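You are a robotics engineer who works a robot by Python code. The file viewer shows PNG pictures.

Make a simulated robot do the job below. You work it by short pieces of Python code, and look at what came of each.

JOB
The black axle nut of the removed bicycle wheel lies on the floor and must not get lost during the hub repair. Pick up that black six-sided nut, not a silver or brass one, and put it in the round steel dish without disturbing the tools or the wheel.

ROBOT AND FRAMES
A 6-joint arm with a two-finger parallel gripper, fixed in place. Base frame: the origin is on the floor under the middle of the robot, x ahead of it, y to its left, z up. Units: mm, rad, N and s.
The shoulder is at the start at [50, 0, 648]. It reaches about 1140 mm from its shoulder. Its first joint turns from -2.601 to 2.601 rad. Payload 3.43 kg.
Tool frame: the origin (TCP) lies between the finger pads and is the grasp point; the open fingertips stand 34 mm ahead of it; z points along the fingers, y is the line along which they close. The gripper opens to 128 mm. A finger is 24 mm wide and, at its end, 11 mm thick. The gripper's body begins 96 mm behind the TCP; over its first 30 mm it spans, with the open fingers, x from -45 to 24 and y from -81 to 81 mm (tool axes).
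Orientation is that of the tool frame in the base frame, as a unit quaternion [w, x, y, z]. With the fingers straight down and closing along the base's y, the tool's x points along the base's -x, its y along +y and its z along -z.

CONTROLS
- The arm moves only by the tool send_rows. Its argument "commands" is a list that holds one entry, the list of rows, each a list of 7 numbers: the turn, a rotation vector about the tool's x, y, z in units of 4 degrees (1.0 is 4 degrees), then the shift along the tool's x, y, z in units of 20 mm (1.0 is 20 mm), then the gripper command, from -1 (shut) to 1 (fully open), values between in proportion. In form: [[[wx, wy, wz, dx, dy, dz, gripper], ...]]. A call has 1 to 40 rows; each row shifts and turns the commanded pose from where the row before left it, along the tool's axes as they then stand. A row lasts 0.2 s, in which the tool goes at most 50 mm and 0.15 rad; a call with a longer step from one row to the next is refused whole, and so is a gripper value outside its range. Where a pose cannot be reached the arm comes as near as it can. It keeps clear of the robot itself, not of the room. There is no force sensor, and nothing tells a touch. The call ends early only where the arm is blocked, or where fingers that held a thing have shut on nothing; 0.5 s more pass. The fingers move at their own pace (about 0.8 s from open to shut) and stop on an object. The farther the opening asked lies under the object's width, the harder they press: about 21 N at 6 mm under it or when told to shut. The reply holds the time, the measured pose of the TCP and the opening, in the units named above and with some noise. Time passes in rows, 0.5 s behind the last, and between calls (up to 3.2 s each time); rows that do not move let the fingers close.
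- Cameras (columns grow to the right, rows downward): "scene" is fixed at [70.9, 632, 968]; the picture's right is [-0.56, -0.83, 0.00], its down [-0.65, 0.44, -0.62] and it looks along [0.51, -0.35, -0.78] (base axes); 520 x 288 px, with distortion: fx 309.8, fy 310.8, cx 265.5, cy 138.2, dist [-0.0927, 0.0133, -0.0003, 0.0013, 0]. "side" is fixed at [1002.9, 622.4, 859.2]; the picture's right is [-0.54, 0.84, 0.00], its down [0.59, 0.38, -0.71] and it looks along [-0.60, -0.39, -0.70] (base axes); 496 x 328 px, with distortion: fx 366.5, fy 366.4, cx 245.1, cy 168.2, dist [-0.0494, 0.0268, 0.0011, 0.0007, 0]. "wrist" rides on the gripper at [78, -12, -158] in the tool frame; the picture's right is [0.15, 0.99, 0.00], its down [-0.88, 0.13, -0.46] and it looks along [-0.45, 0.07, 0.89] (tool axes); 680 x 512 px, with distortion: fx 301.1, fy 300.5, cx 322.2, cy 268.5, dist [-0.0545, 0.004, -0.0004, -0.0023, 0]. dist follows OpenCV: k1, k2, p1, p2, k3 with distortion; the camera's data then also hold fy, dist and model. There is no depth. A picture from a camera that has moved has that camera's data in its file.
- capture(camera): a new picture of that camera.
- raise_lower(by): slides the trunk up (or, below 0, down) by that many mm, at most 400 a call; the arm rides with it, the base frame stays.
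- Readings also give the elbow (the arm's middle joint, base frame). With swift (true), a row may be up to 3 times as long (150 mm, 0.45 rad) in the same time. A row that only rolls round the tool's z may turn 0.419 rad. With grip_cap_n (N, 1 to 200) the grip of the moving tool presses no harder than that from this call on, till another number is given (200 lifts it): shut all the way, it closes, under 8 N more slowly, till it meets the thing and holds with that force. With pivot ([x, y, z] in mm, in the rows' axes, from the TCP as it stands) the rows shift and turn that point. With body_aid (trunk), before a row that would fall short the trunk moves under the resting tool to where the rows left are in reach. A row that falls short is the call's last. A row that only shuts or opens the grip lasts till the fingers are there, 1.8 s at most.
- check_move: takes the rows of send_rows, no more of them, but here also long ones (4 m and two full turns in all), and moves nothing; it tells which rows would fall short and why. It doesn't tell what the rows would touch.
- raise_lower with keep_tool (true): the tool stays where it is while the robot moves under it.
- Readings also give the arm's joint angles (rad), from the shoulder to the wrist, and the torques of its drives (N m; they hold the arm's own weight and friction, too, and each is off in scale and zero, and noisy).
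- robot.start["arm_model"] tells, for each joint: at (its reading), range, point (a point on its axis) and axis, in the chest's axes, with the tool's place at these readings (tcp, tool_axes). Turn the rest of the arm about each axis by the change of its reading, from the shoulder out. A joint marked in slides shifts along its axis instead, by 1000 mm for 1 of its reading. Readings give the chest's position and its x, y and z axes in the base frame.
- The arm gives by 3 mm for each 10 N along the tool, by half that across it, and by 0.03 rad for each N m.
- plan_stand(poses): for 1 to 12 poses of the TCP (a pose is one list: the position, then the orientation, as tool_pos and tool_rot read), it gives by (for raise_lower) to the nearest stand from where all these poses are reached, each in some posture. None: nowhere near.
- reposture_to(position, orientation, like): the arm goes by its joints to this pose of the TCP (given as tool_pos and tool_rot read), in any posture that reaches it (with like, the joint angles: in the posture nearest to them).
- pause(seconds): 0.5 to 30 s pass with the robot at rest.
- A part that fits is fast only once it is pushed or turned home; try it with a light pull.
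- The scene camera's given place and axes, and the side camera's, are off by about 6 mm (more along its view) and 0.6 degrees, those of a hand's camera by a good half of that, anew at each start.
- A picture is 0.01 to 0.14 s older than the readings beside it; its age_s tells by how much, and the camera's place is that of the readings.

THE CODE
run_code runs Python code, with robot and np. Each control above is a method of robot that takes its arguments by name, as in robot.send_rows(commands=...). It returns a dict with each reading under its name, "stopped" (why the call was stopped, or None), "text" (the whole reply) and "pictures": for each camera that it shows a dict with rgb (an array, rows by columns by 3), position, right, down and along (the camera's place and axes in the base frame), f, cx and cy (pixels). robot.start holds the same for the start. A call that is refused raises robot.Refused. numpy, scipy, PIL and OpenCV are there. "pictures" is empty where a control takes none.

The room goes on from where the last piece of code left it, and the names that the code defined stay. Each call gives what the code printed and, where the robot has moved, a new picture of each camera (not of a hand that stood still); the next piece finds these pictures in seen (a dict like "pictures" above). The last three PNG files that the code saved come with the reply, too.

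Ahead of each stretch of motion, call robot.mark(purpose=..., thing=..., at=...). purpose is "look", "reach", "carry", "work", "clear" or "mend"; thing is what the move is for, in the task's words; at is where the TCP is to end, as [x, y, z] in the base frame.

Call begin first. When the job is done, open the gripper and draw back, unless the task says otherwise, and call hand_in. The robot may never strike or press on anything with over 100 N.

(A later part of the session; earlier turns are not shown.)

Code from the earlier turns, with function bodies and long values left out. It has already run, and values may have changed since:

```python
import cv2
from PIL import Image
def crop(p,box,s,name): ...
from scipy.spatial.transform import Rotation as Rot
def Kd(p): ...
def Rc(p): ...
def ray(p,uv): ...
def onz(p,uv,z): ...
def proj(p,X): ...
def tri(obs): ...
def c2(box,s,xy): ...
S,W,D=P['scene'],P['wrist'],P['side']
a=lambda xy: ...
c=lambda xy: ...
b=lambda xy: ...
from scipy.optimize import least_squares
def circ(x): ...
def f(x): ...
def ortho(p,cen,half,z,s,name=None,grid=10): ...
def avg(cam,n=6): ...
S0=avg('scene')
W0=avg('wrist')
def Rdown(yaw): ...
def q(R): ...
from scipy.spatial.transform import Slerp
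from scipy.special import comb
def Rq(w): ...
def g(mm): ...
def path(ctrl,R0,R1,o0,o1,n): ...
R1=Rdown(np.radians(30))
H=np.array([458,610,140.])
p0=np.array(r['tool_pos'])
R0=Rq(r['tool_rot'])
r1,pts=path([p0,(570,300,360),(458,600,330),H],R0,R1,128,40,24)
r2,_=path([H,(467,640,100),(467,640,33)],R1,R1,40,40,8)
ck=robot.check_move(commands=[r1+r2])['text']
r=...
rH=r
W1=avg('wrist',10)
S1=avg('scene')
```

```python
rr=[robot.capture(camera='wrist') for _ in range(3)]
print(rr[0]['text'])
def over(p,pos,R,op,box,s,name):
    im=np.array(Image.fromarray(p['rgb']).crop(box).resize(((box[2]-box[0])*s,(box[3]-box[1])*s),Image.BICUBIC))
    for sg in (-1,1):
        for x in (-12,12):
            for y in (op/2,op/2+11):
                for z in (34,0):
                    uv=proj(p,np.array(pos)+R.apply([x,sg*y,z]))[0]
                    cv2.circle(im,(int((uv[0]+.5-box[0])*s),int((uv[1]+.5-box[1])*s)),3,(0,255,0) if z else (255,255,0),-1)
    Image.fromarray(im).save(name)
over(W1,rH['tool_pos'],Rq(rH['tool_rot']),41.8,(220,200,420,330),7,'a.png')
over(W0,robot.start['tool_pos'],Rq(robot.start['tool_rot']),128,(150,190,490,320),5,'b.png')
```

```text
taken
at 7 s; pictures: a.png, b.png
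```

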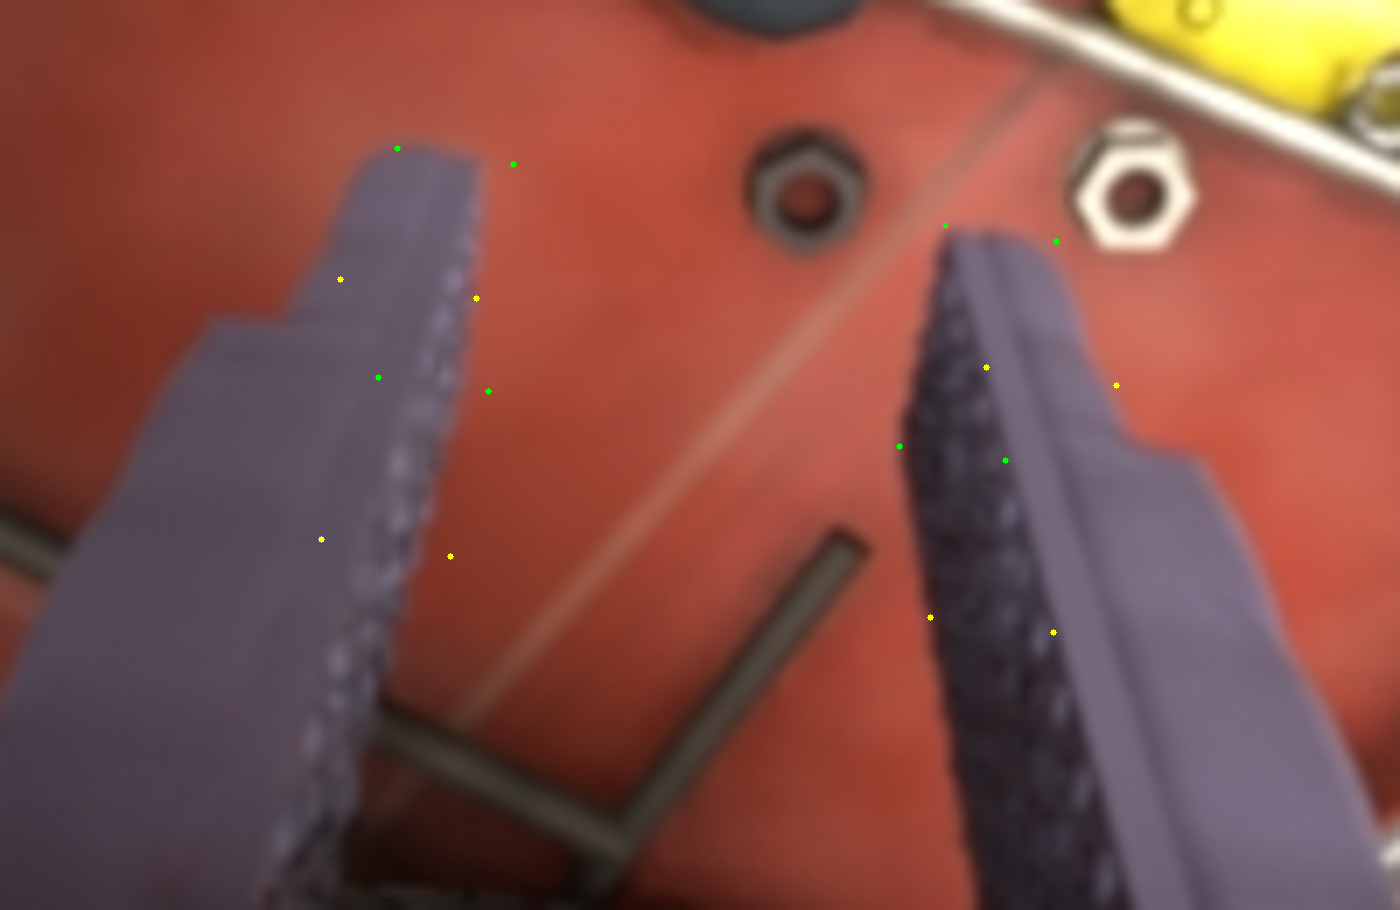

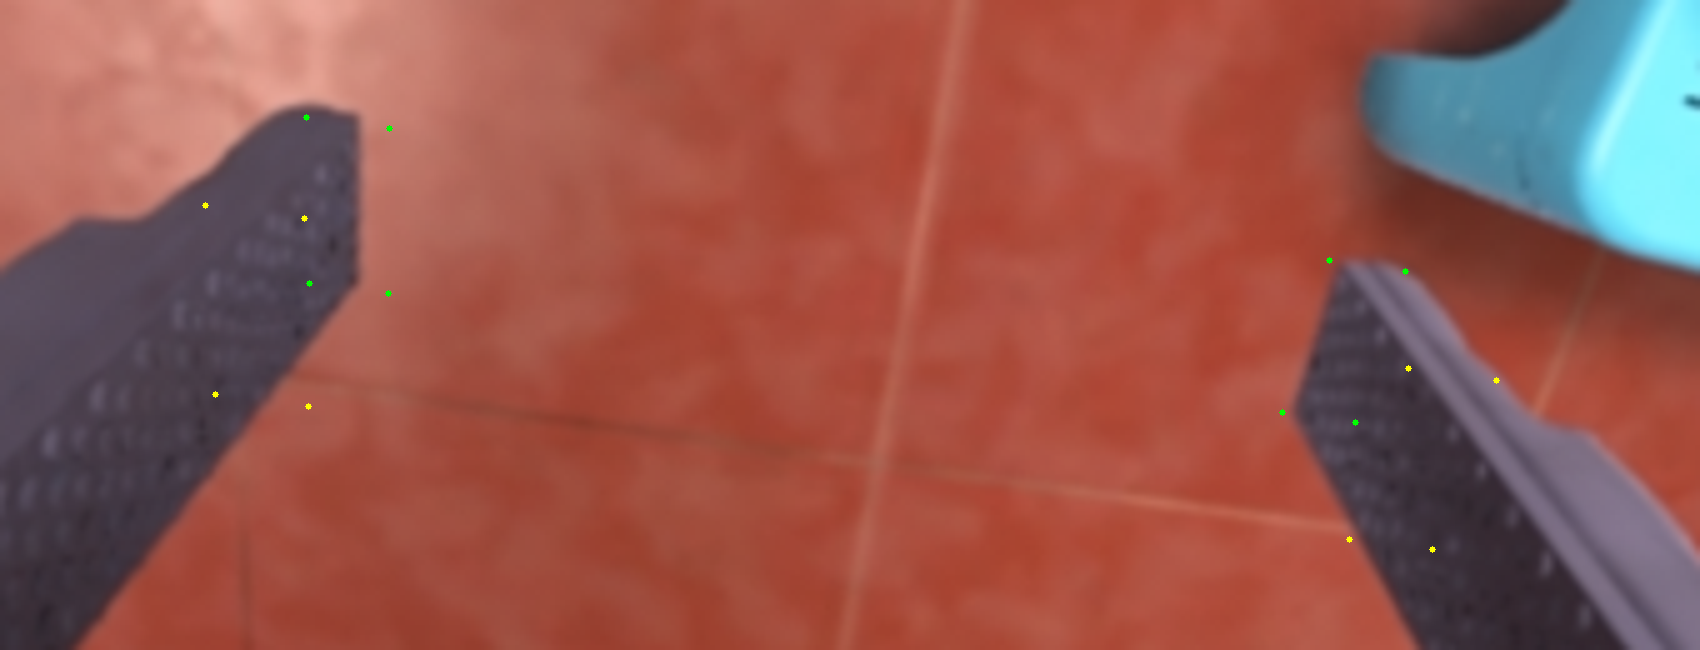

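```python
def adj(p,d):
    p=dict(p);M=Rc(p);U,_,Vt=np.linalg.svd(M);M=U@Vt;p['position']=p['position']+M@d[:3];M=M@Rot.from_rotvec(d[3:]).as_matrix();p['right'],p['down'],p['along']=M.T;return p
T0=(np.array([630,-2,463.]),Rdown(0));T1=(np.array(rH['tool_pos']),Rq(rH['tool_rot']))
print(T0[1].inv().apply(W0['position']-T0[0]),T1[1].inv().apply(W1['position']-T1[0]))
fing=[(W0,T0,(12,-1,128),c2((150,190),5,(360,115))),(W0,T0,(-12,-1,128),c2((150,190),5,(359,282))),(W0,T0,(12,1,128),c2((150,190),5,(1338,262))),(W0,T0,(-12,1,128),c2((150,190),5,(1294,410))),
      (W1,T1,(12,-1,41.8),c2((220,200),7,(484,157))),(W1,T1,(12,1,41.8),c2((220,200),7,(944,229))),(W1,T1,(-12,1,41.8),c2((220,200),7,(900,440)))]
o1=lambda xy:tuple(proj(W1,[410+xy[0]/9,700-xy[1]/9,8])[0])
obs=[(0,'s',S,c2((110,190),6,(489,357))),(0,'w',W0,c2((580,50),6,(423,515))),(0,'d',D,c2((290,200),5,(381,428))),(0,'w',W1,o1((521,598))),
 (1,'s',S,c2((110,190),6,(451,440))),(1,'w',W0,c2((580,50),6,(559,446))),(1,'d',D,c2((290,200),5,(470,414))),(1,'w',W1,o1((249,266))),
 (2,'s',S,c2((0,0),3,(777,481))),(2,'d',D,c2((0,0),3,(747,648))),(2,'w',W0,c2((400,0),3,(461,463)))]
def f(x):
    d=dict(w=x[:6],s=x[6:12],d=x[12:18]);X=x[18:27].reshape(3,3);out=[]
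    for p,T,(xx,sg,op),uv in fing: out+=list((proj(adj(p,d['w']),T[0]+T[1].apply([xx*x[28],sg*(op/2+x[27]),34]))[0]-uv)/.7)
    for i,k,p,uv in obs: out+=list((proj(adj(p,d[k]),X[i])[0]-uv)/.6)
    out+=list(d['w']/[2.5,2.5,3.5,.005,.005,.005])+list(d['s']/[4,4,7,.008,.008,.008])+list(d['d']/[4,4,7,.008,.008,.008])+[(X[0,2]-8)/1.5,(X[1,2]-8)/1.5,x[27]/1.5,(x[28]-1)/.05]
    return out
x0=np.r_[np.zeros(18),467,633,8,437,670,8,541,336,160,0,1]
sol=least_squares(f,x0,x_scale='jac');x=sol.x;dw=x[:6];ds=x[6:12];dd=x[12:18]
print(dw[:3],np.degrees(dw[3:]),x[18:27].reshape(3,3),x[27:],np.array(sol.fun))
```

```text
[  78.6  -11.1 -157.4] [  77.61  -11.11 -157.92]
[1.34 0.44 4.81] [ 0.08  0.04 -0.36] [[467.73 634.98   7.65]
 [437.77 670.79   8.44]
 [543.18 331.95 160.79]] [1.02 0.96] [ 0.19  0.81  0.23 -0.31  0.24 -0.11 -0.66  0.26 -0.3  -0.08  0.43 -0.84
 -0.02  0.32  0.2  -0.37 -0.1   0.2   0.14 -0.35  0.17  0.05  0.46  0.45
 -0.04 -0.32  0.05  0.34 -0.14  0.21 -0.6  -0.2  -0.27  0.04 -0.   -0.32
  0.54  0.18  1.38  0.28  0.12 -1.24  0.16 -0.21  0.43  0.64  0.29 -0.99
 -0.29  0.07 -0.26 -0.2  -0.35 -0.05 -0.23  0.29  0.68 -0.86]
at 7 s; pictures: none, as the robot has not moved
```

```python
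G=np.array([467.7,635,36.]);RG=Rdown(np.radians(35))
robot.mark(purpose='reach',thing='black axle nut',at=G.tolist())
rows,pts=path([(H+rH['tool_pos'])/2,(G[0],G[1],110),(G[0],G[1],90),G],R1,RG,40,32,10)
for w in rows: w[6]=g(32)
r=robot.send_rows(commands=[rows]);print(r['text']);rG=r
W2=adj(avg('wrist'),dw)
over(W2,r['tool_pos'],Rq(r['tool_rot']),r['opening'],(220,170,420,320),6,'a.png')
ortho(W2,(460,640),50,8,9,'b.png',10)
```

```text
t: 9.2
tool_pos: [467.8, 635.1, 34.2]
tool_rot: [0.0, -0.297, 0.955, -0.001]
opening: 31.6
joint angles: [-0.99, 1.229, 0.0, 0.288, -0.003, -1.232, 0.386]
joint torques: [-0.1, 22.28, 0.13, -10.54, 0.17, 0.04, 0.02]
elbow: [414.8, 556.8, 315.0]
joints allow a turn about the tool's z of: [2.618, -3.316]
trunk travel left (down, up): [-23.0, 687.0]
chest position: [-0.6, 1.0, 551.1]
chest axes: [[1.0, 0.0, 0.0001], [0.0, 1.0, -0.0001], [-0.0001, 0.0001, 1.0]]
at 9 s; pictures: scene, wrist, side, a.png, b.png
```

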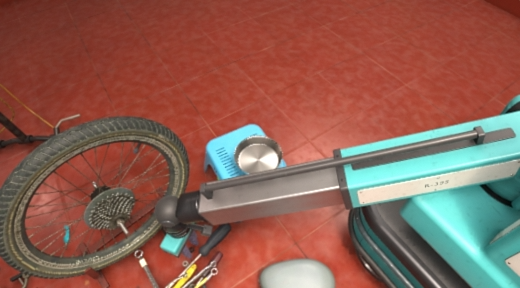

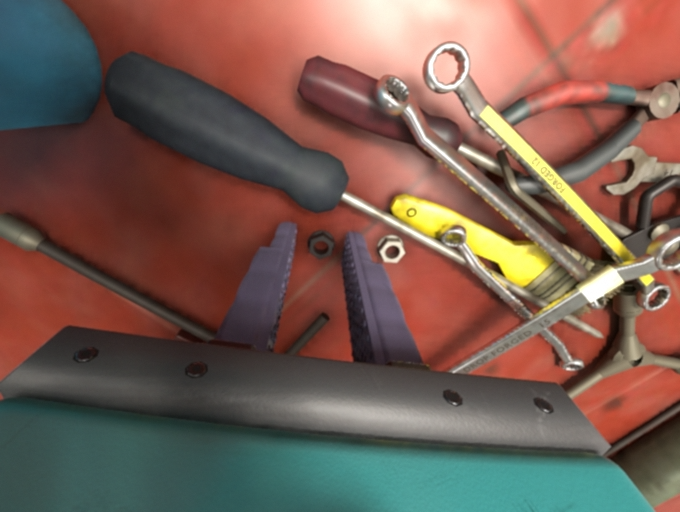

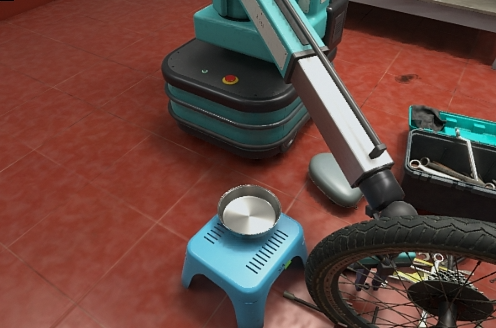

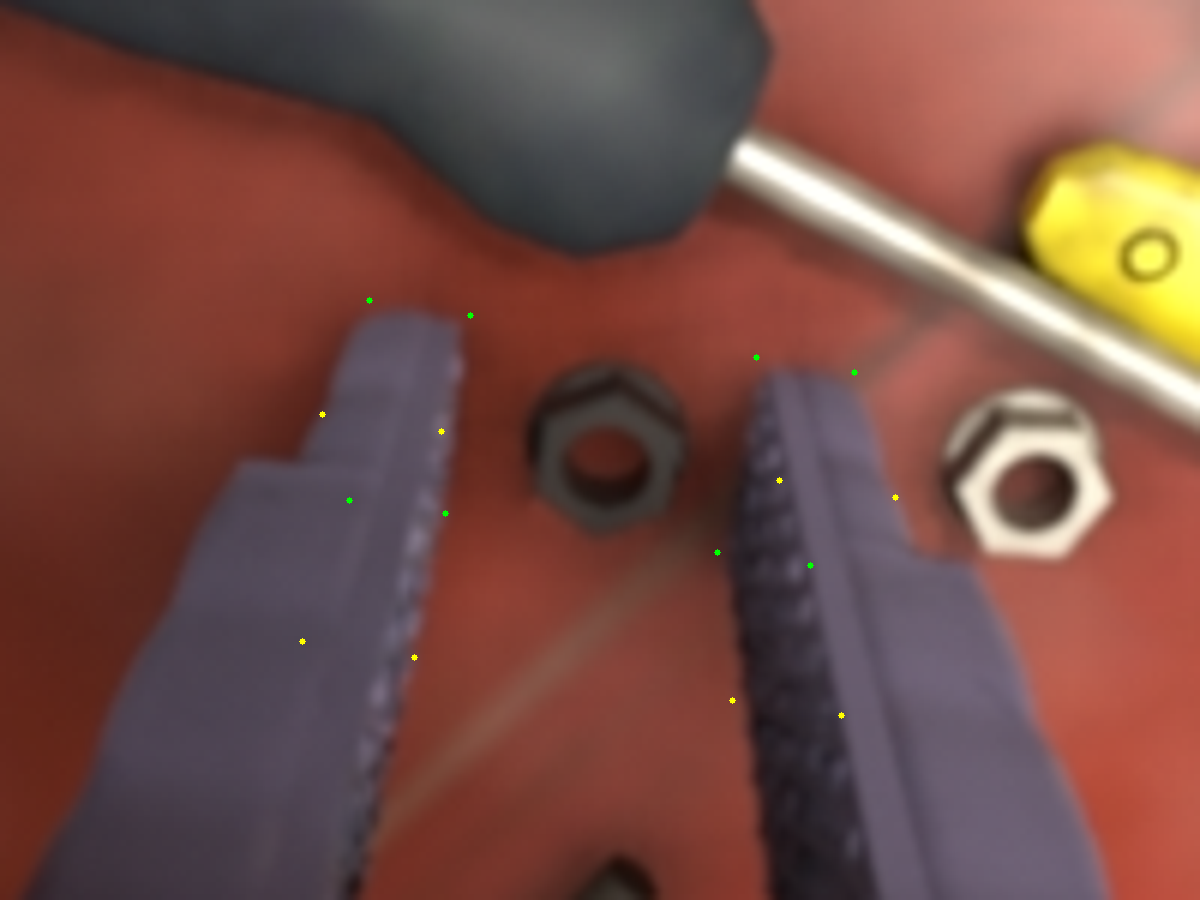

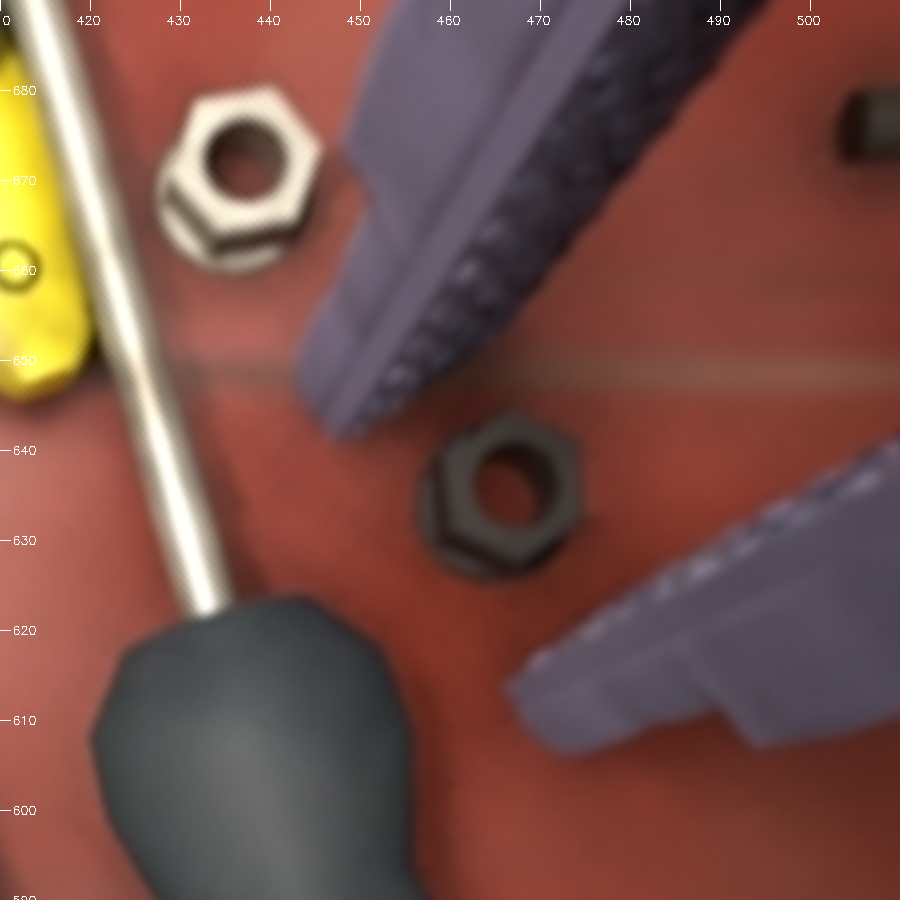

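```python
Wr=avg('wrist',10)
print(Wr['position'],Wr['position']-RG.apply([78,-11.5,-157.8]),rG['tool_pos'])
uv2=proj(W2,[410+511/9,690-489/9,8])[0]
print(tri([(adj(W1,dw),o1((521,598))),(W2,uv2),(adj(W0,dw),c2((580,50),6,(423,515)))]))
crop(Wr,(285,215,360,275),14,'a.png');crop(avg('side'),(340,250,400,305),14,'b.png')
```

```text
[409.3 582.6 192.8] [466.6  636.76  35.  ] [467.8, 635.1, 34.2]
(array([467.46, 635.45,   7.18]), [0.6, 0.6, 0.0])
at 9 s; pictures: a.png, b.png
```

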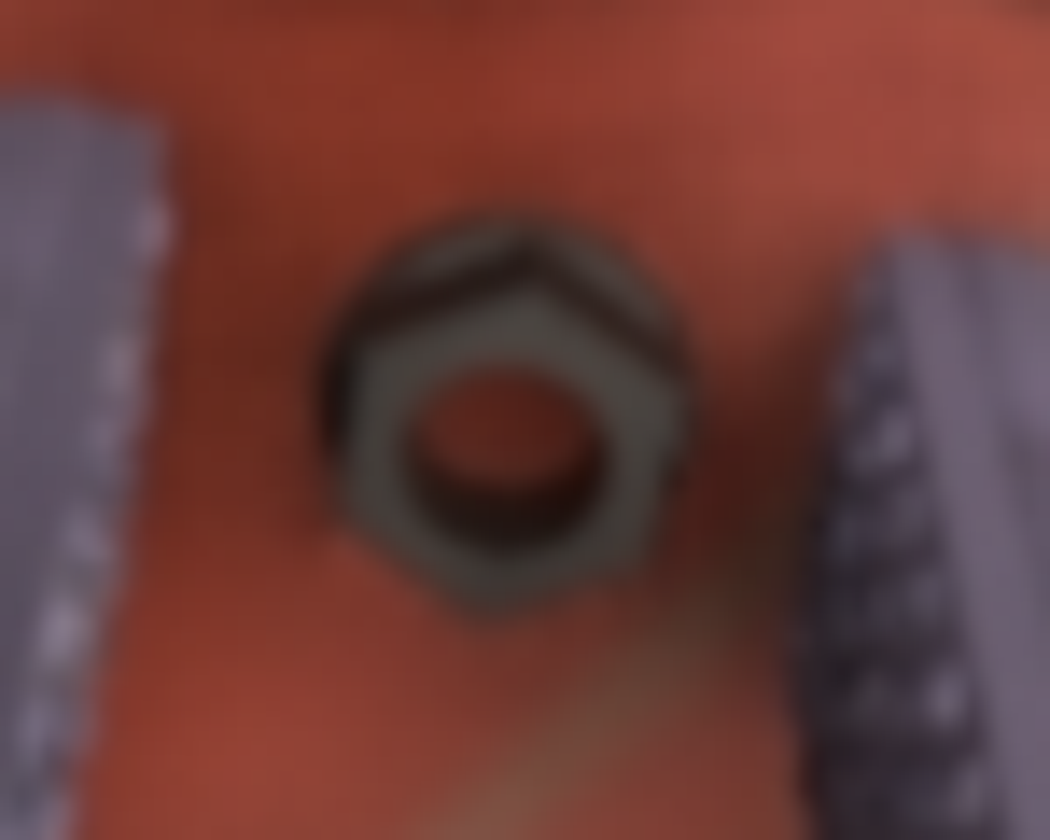

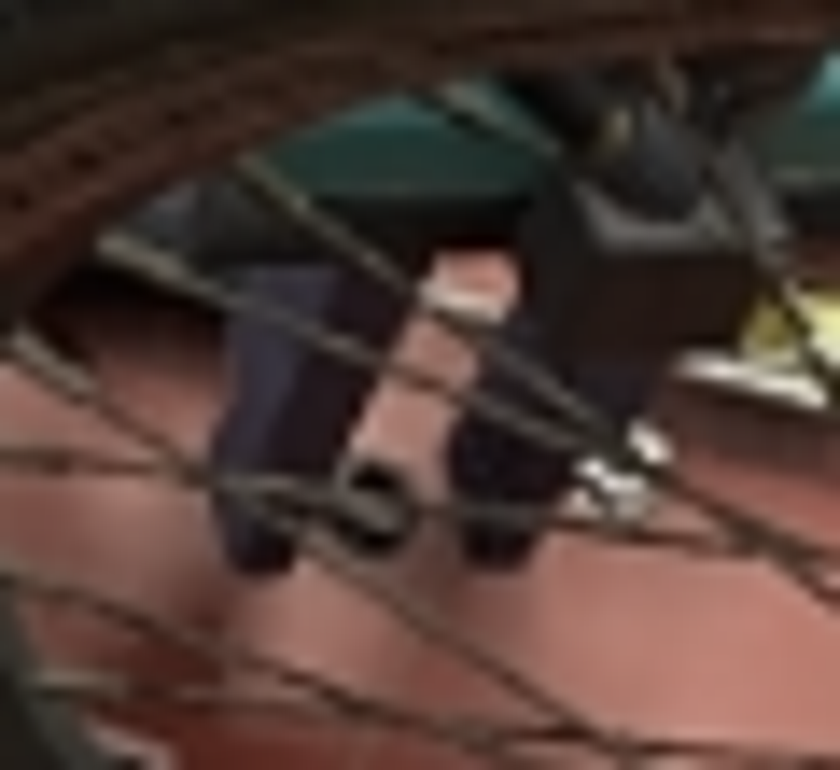

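```python
robot.mark(purpose='reach',thing='black axle nut',at=G.tolist())
r=robot.send_rows(commands=[[[0,0,0,0,0,0,-1]]]);print(r['text']);rC=r
W3=avg('wrist');crop(W3,(285,215,360,275),14,'a.png')
```

```text
t: 10.2
tool_pos: [467.8, 635.1, 34.1]
tool_rot: [0.001, -0.301, 0.954, -0.001]
opening: 14.3
joint angles: [-0.99, 1.229, 0.0, 0.286, -0.003, -1.232, 0.377]
joint torques: [0.51, 22.39, -0.23, -10.03, 0.11, -0.02, 0.06]
elbow: [414.8, 556.8, 315.0]
joints allow a turn about the tool's z of: [2.618, -3.316]
trunk travel left (down, up): [-23.0, 687.0]
chest position: [-0.6, 0.9, 551.1]
chest axes: [[1.0, 0.0, 0.0001], [0.0, 1.0, -0.0001], [-0.0001, 0.0001, 1.0]]
at 10 s; pictures: scene, wrist, side, a.png
```

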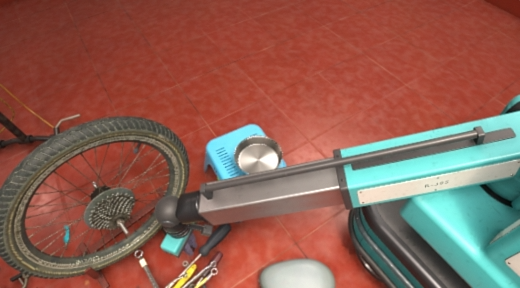

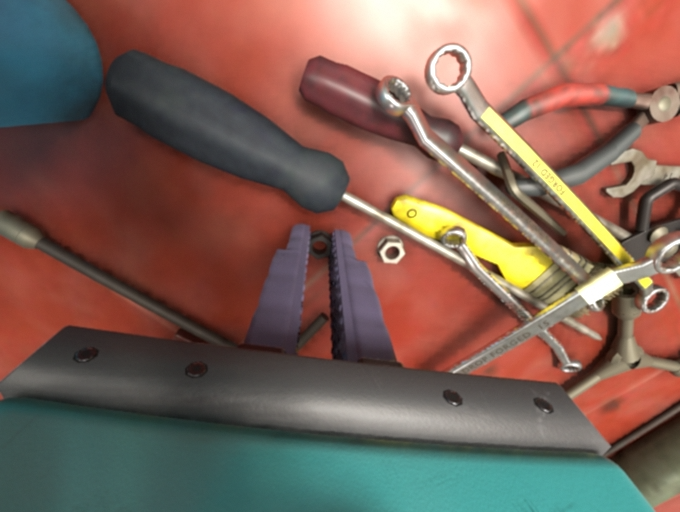

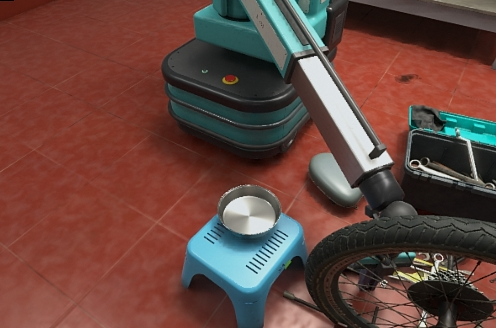

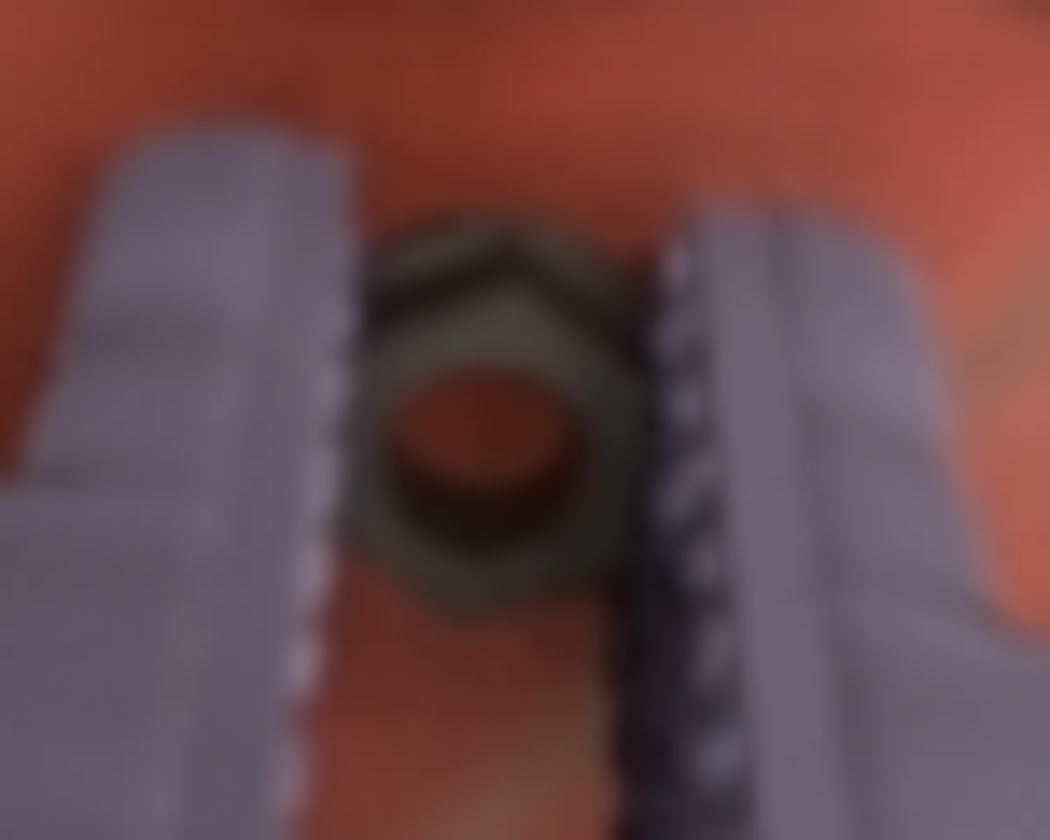

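```python
A=np.array([543,332,225.])
rows,pts=path([(467.8,635.1,34.7),(467,633,170),(450,600,330),(530,350,340),(543,332,300),A],RG,RG,0,0,22);print(pts)
ck=robot.check_move(commands=[rows])['text'];print(ck)
ok=all(p[2]-34>215 for p in pts if 370<p[1]<530)
if ok and 'would fall short' not in ck:
    robot.mark(purpose='carry',thing='black axle nut',at=A.tolist())
    r=robot.send_rows(commands=[rows]);print(r['text']);rA=r
    W4=avg('wrist');D4=avg('side');S4=avg('scene')
    crop(W4,(200,110,440,350),5,'a.png');crop(D4,(200,150,310,260),9,'b.png')
```

```text
[[467.78 635.04  37.87]
 [467.68 634.8   46.99]
 [467.46 634.11  61.45]
 [467.12 632.51  80.62]
 [466.77 629.3  103.79]
 [466.67 623.57 130.13]
 [467.16 614.31 158.59]
 [468.67 600.6  187.8 ]
 [471.58 581.94 216.16]
 [476.09 558.43 242.05]
 [482.2  530.86 264.15]
 [489.68 500.44 281.6 ]
 [498.21 468.54 293.98]
 [507.39 436.5  301.07]
 [516.8  405.65 302.61]
 [525.92 377.56 298.1 ]
 [533.92 354.57 286.81]
 [539.46 339.96 269.64]
 [542.03 333.92 251.64]
 [542.83 332.29 237.29]
 [542.99 332.01 228.17]
 [543.   332.   225.  ]]
every row is in reach
t: 15.1
tool_pos: [543.1, 332.1, 225.5]
tool_rot: [0.001, -0.301, 0.954, -0.001]
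opening: 14.3
joint angles: [-0.595, 1.438, 0.0, 0.08, -0.003, -1.438, -0.017]
joint torques: [-0.22, 17.02, 0.36, -3.46, 0.14, -0.03, 0.1]
elbow: [459.9, 277.8, 484.1]
joints allow a turn about the tool's z of: [2.967, -2.967]
trunk travel left (down, up): [-23.0, 687.0]
chest position: [-0.6, 0.9, 551.1]
chest axes: [[1.0, 0.0, 0.0001], [0.0, 1.0, 0.0], [-0.0001, 0.0, 1.0]]
at 15 s; pictures: scene, wrist, side, a.png, b.png
```

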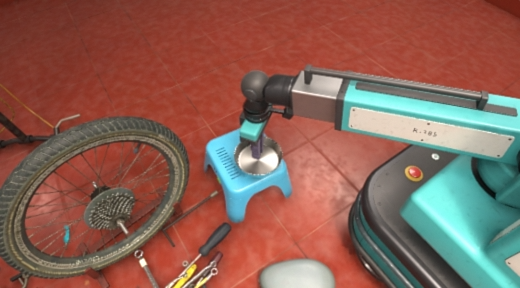

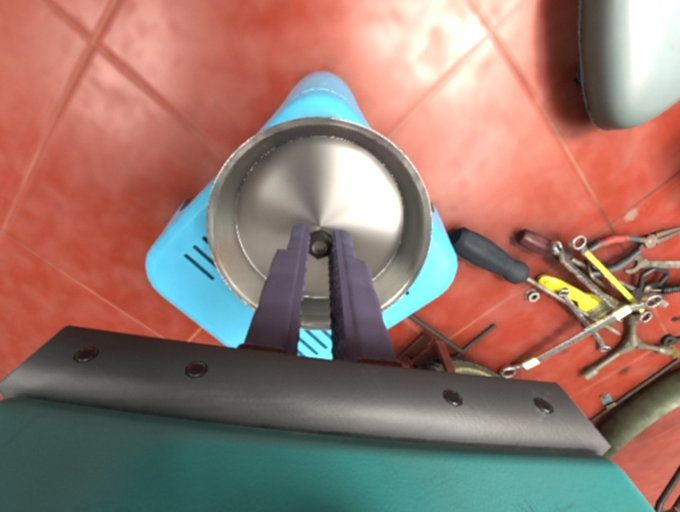

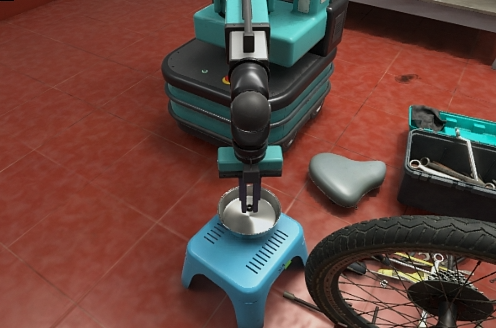

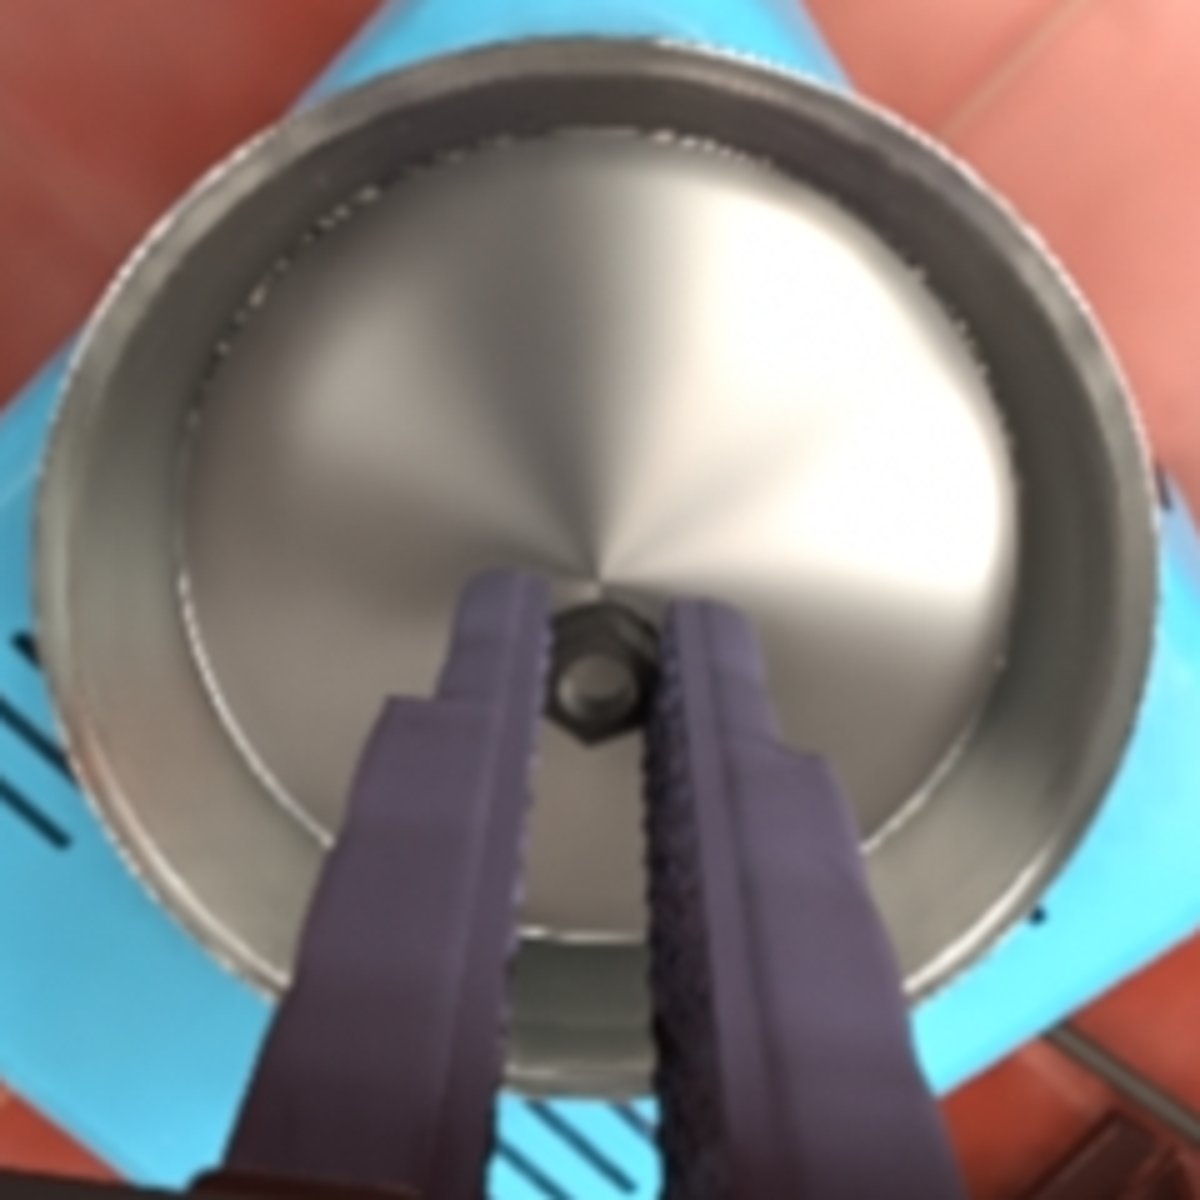

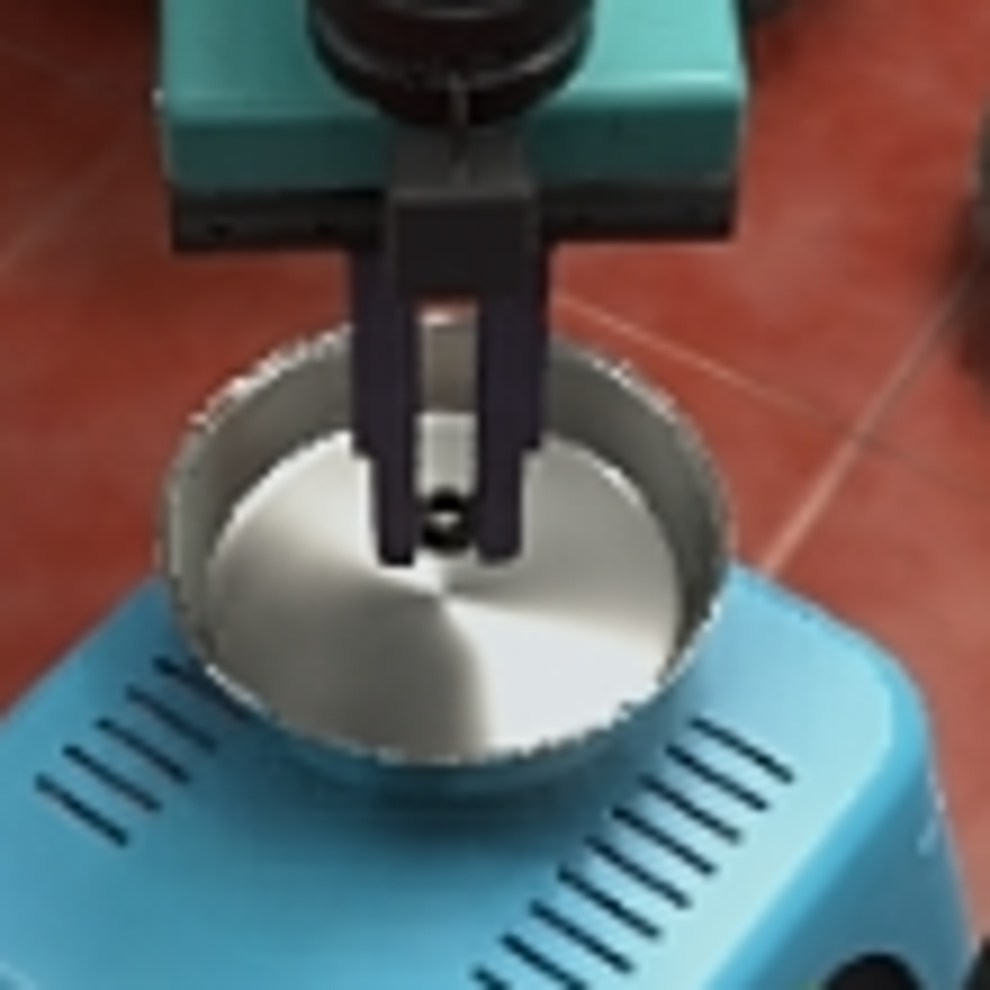

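```python
Wa=adj(W4,dw);Da=adj(D4,dd)
cen=tri([(Wa,c2((200,110),5,(599,584))),(Da,c2((200,150),9,(443,596)))])
cen2=tri([(Wa,c2((200,110),5,(599,584))),(adj(W0,dw),c2((400,0),3,(461,463)))])
nut=tri([(Wa,c2((200,110),5,(596,673))),(Da,c2((200,150),9,(447,520)))])
print(cen,cen2,nut)
```

```text
(array([543.37, 332.58, 161.1 ]), [0.2, 0.2]) (array([543.55, 332.47, 160.4 ]), [0.1, 0.1]) (array([543.96, 333.64, 194.27]), [0.5, 0.5])
at 15 s; pictures: none, as the robot has not moved
```

```python
B=np.array([543,332,196.])
robot.mark(purpose='carry',thing='black axle nut',at=B.tolist())
rows,_=path([(543,332,225.3),B],RG,RG,0,0,5)
r=robot.send_rows(commands=[rows]);print(r['text'])
crop(avg('wrist'),(260,190,380,300),8,'a.png');crop(avg('side'),(200,150,310,260),8,'b.png')
```

```text
t: 16.3
tool_pos: [544.2, 333.1, 198.8]
tool_rot: [0.001, -0.301, 0.954, -0.001]
opening: 14.3
joint angles: [-0.595, 1.393, 0.0, 0.086, -0.003, -1.395, -0.017]
joint torques: [-0.21, 13.86, -0.22, -4.35, 0.16, 0.15, 0.02]
elbow: [461.0, 275.2, 464.0]
joints allow a turn about the tool's z of: [2.967, -2.967]
trunk travel left (down, up): [-23.0, 687.0]
chest position: [-0.7, 0.8, 551.3]
chest axes: [[1.0, 0.0, 0.0004], [0.0, 1.0, 0.0001], [-0.0004, -0.0001, 1.0]]
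at 16 s; pictures: scene, wrist, side, a.png, b.png
```

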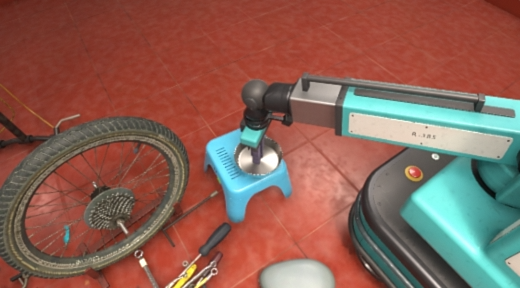

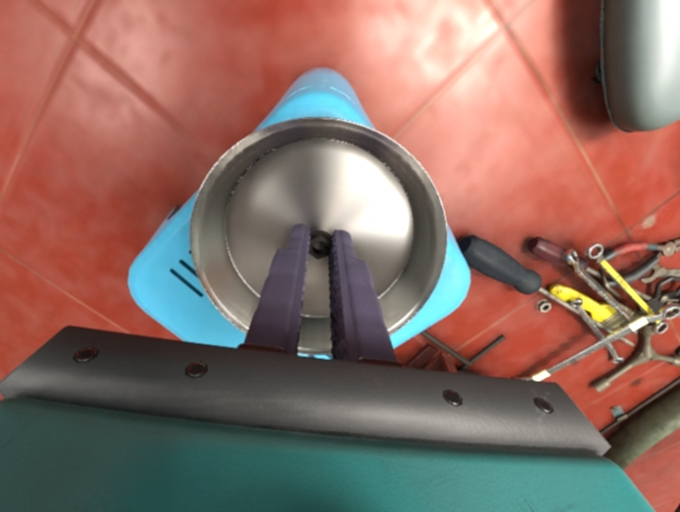

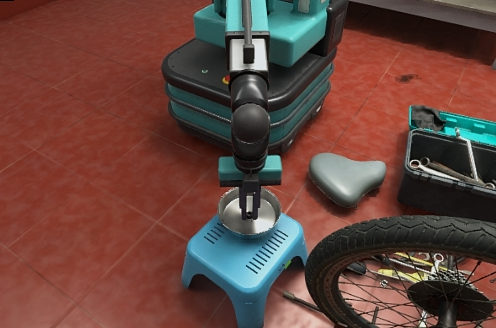

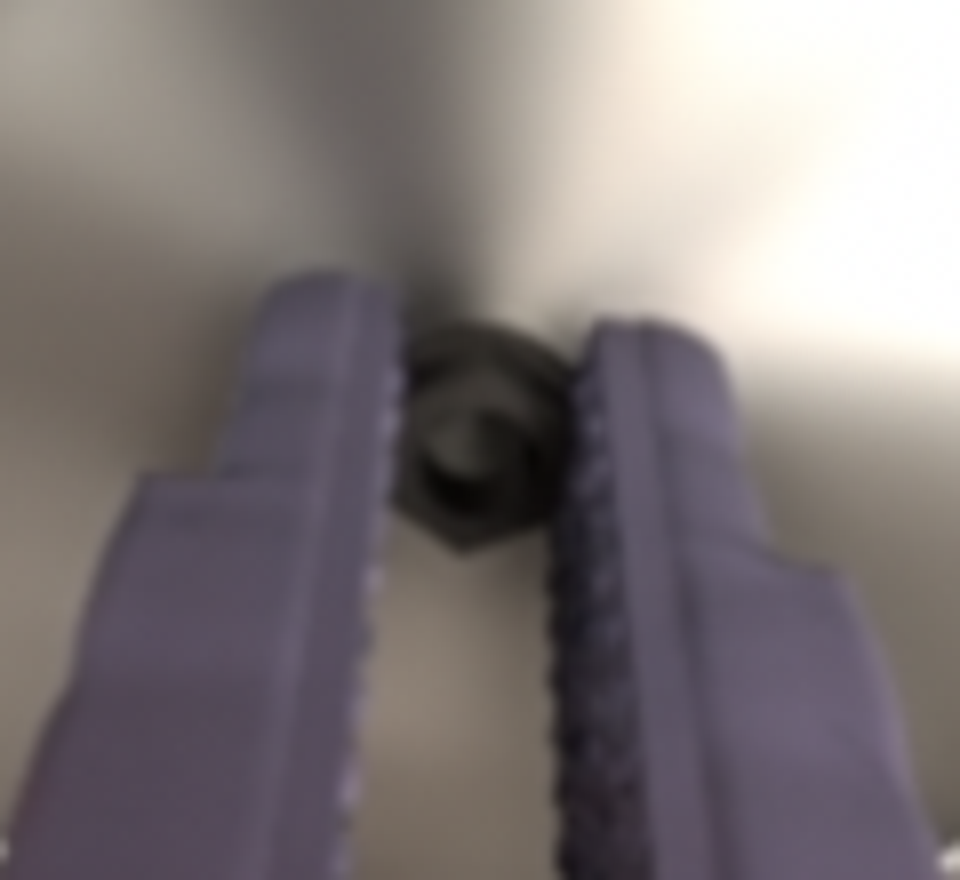

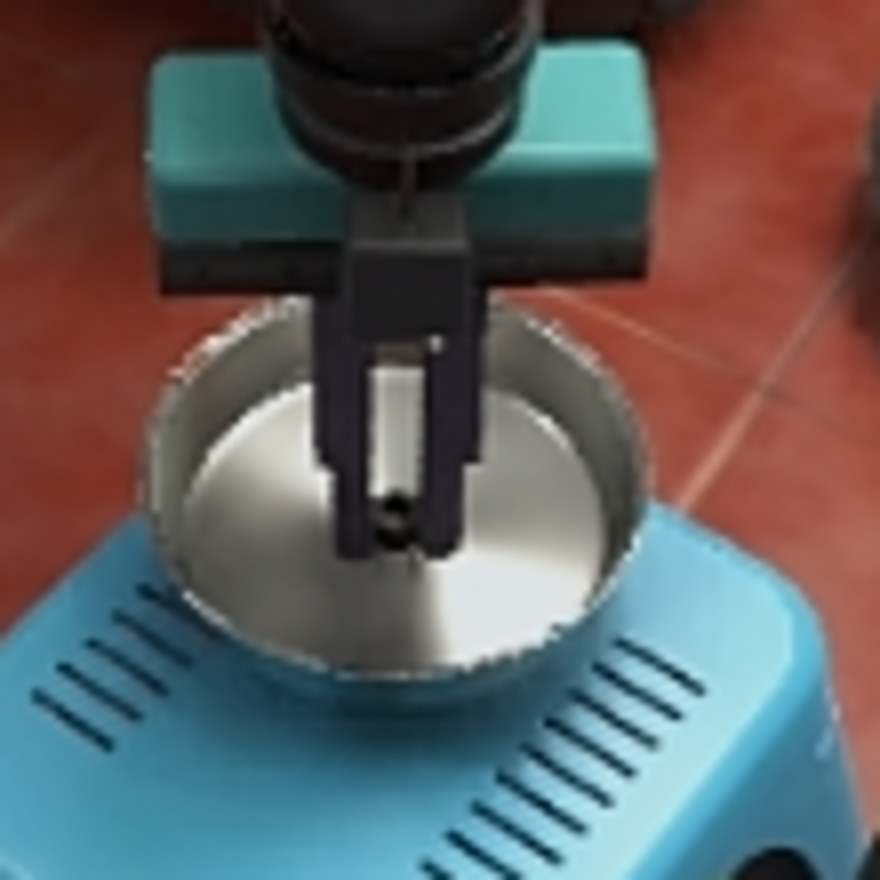

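```python
E=np.array([543,332,340.])
robot.mark(purpose='clear',thing='black axle nut',at=E.tolist())
rows=[[0,0,0,0,0,-.13,g(36)],[0,0,0,0,0,0,g(36)],[0,0,0,0,0,0,g(36)],[0,0,0,0,0,0,g(36)]]
up,pts=path([(543,332,198.6),E],RG,RG,36,36,8)
for w,p in zip(up,pts):
    if p[2]>250: w[6]=1.
r=robot.send_rows(commands=[rows+up]);print(r['text'])
W5=avg('wrist');S5=avg('scene');D5=avg('side')
crop(W5,(230,100,410,280),5,'a.png')
Image.fromarray(np.vstack([S0['rgb'],S5['rgb'],np.clip(3*np.abs(S0['rgb'].astype(int)-S5['rgb']),0,255).astype(np.uint8)])).resize((1040,1728)).save('b.png')
crop(D5,(170,150,496,328),4,'c.png')
```

```text
t: 19.3
tool_pos: [543.4, 331.8, 339.9]
tool_rot: [0.002, -0.302, 0.953, 0.001]
opening: 127.4
joint angles: [-0.593, 1.63, 0.0, 0.075, 0.002, -1.628, -0.019]
joint torques: [0.02, 18.11, 0.33, 2.07, 0.12, -0.07, 0.09]
elbow: [459.5, 275.7, 580.3]
joints allow a turn about the tool's z of: [2.967, -2.967]
trunk travel left (down, up): [-23.0, 687.0]
chest position: [-0.6, 0.9, 551.1]
chest axes: [[1.0, 0.0, 0.0001], [0.0, 1.0, 0.0], [-0.0001, 0.0, 1.0]]
at 19 s; pictures: scene, wrist, side, a.png, b.png, c.png
```

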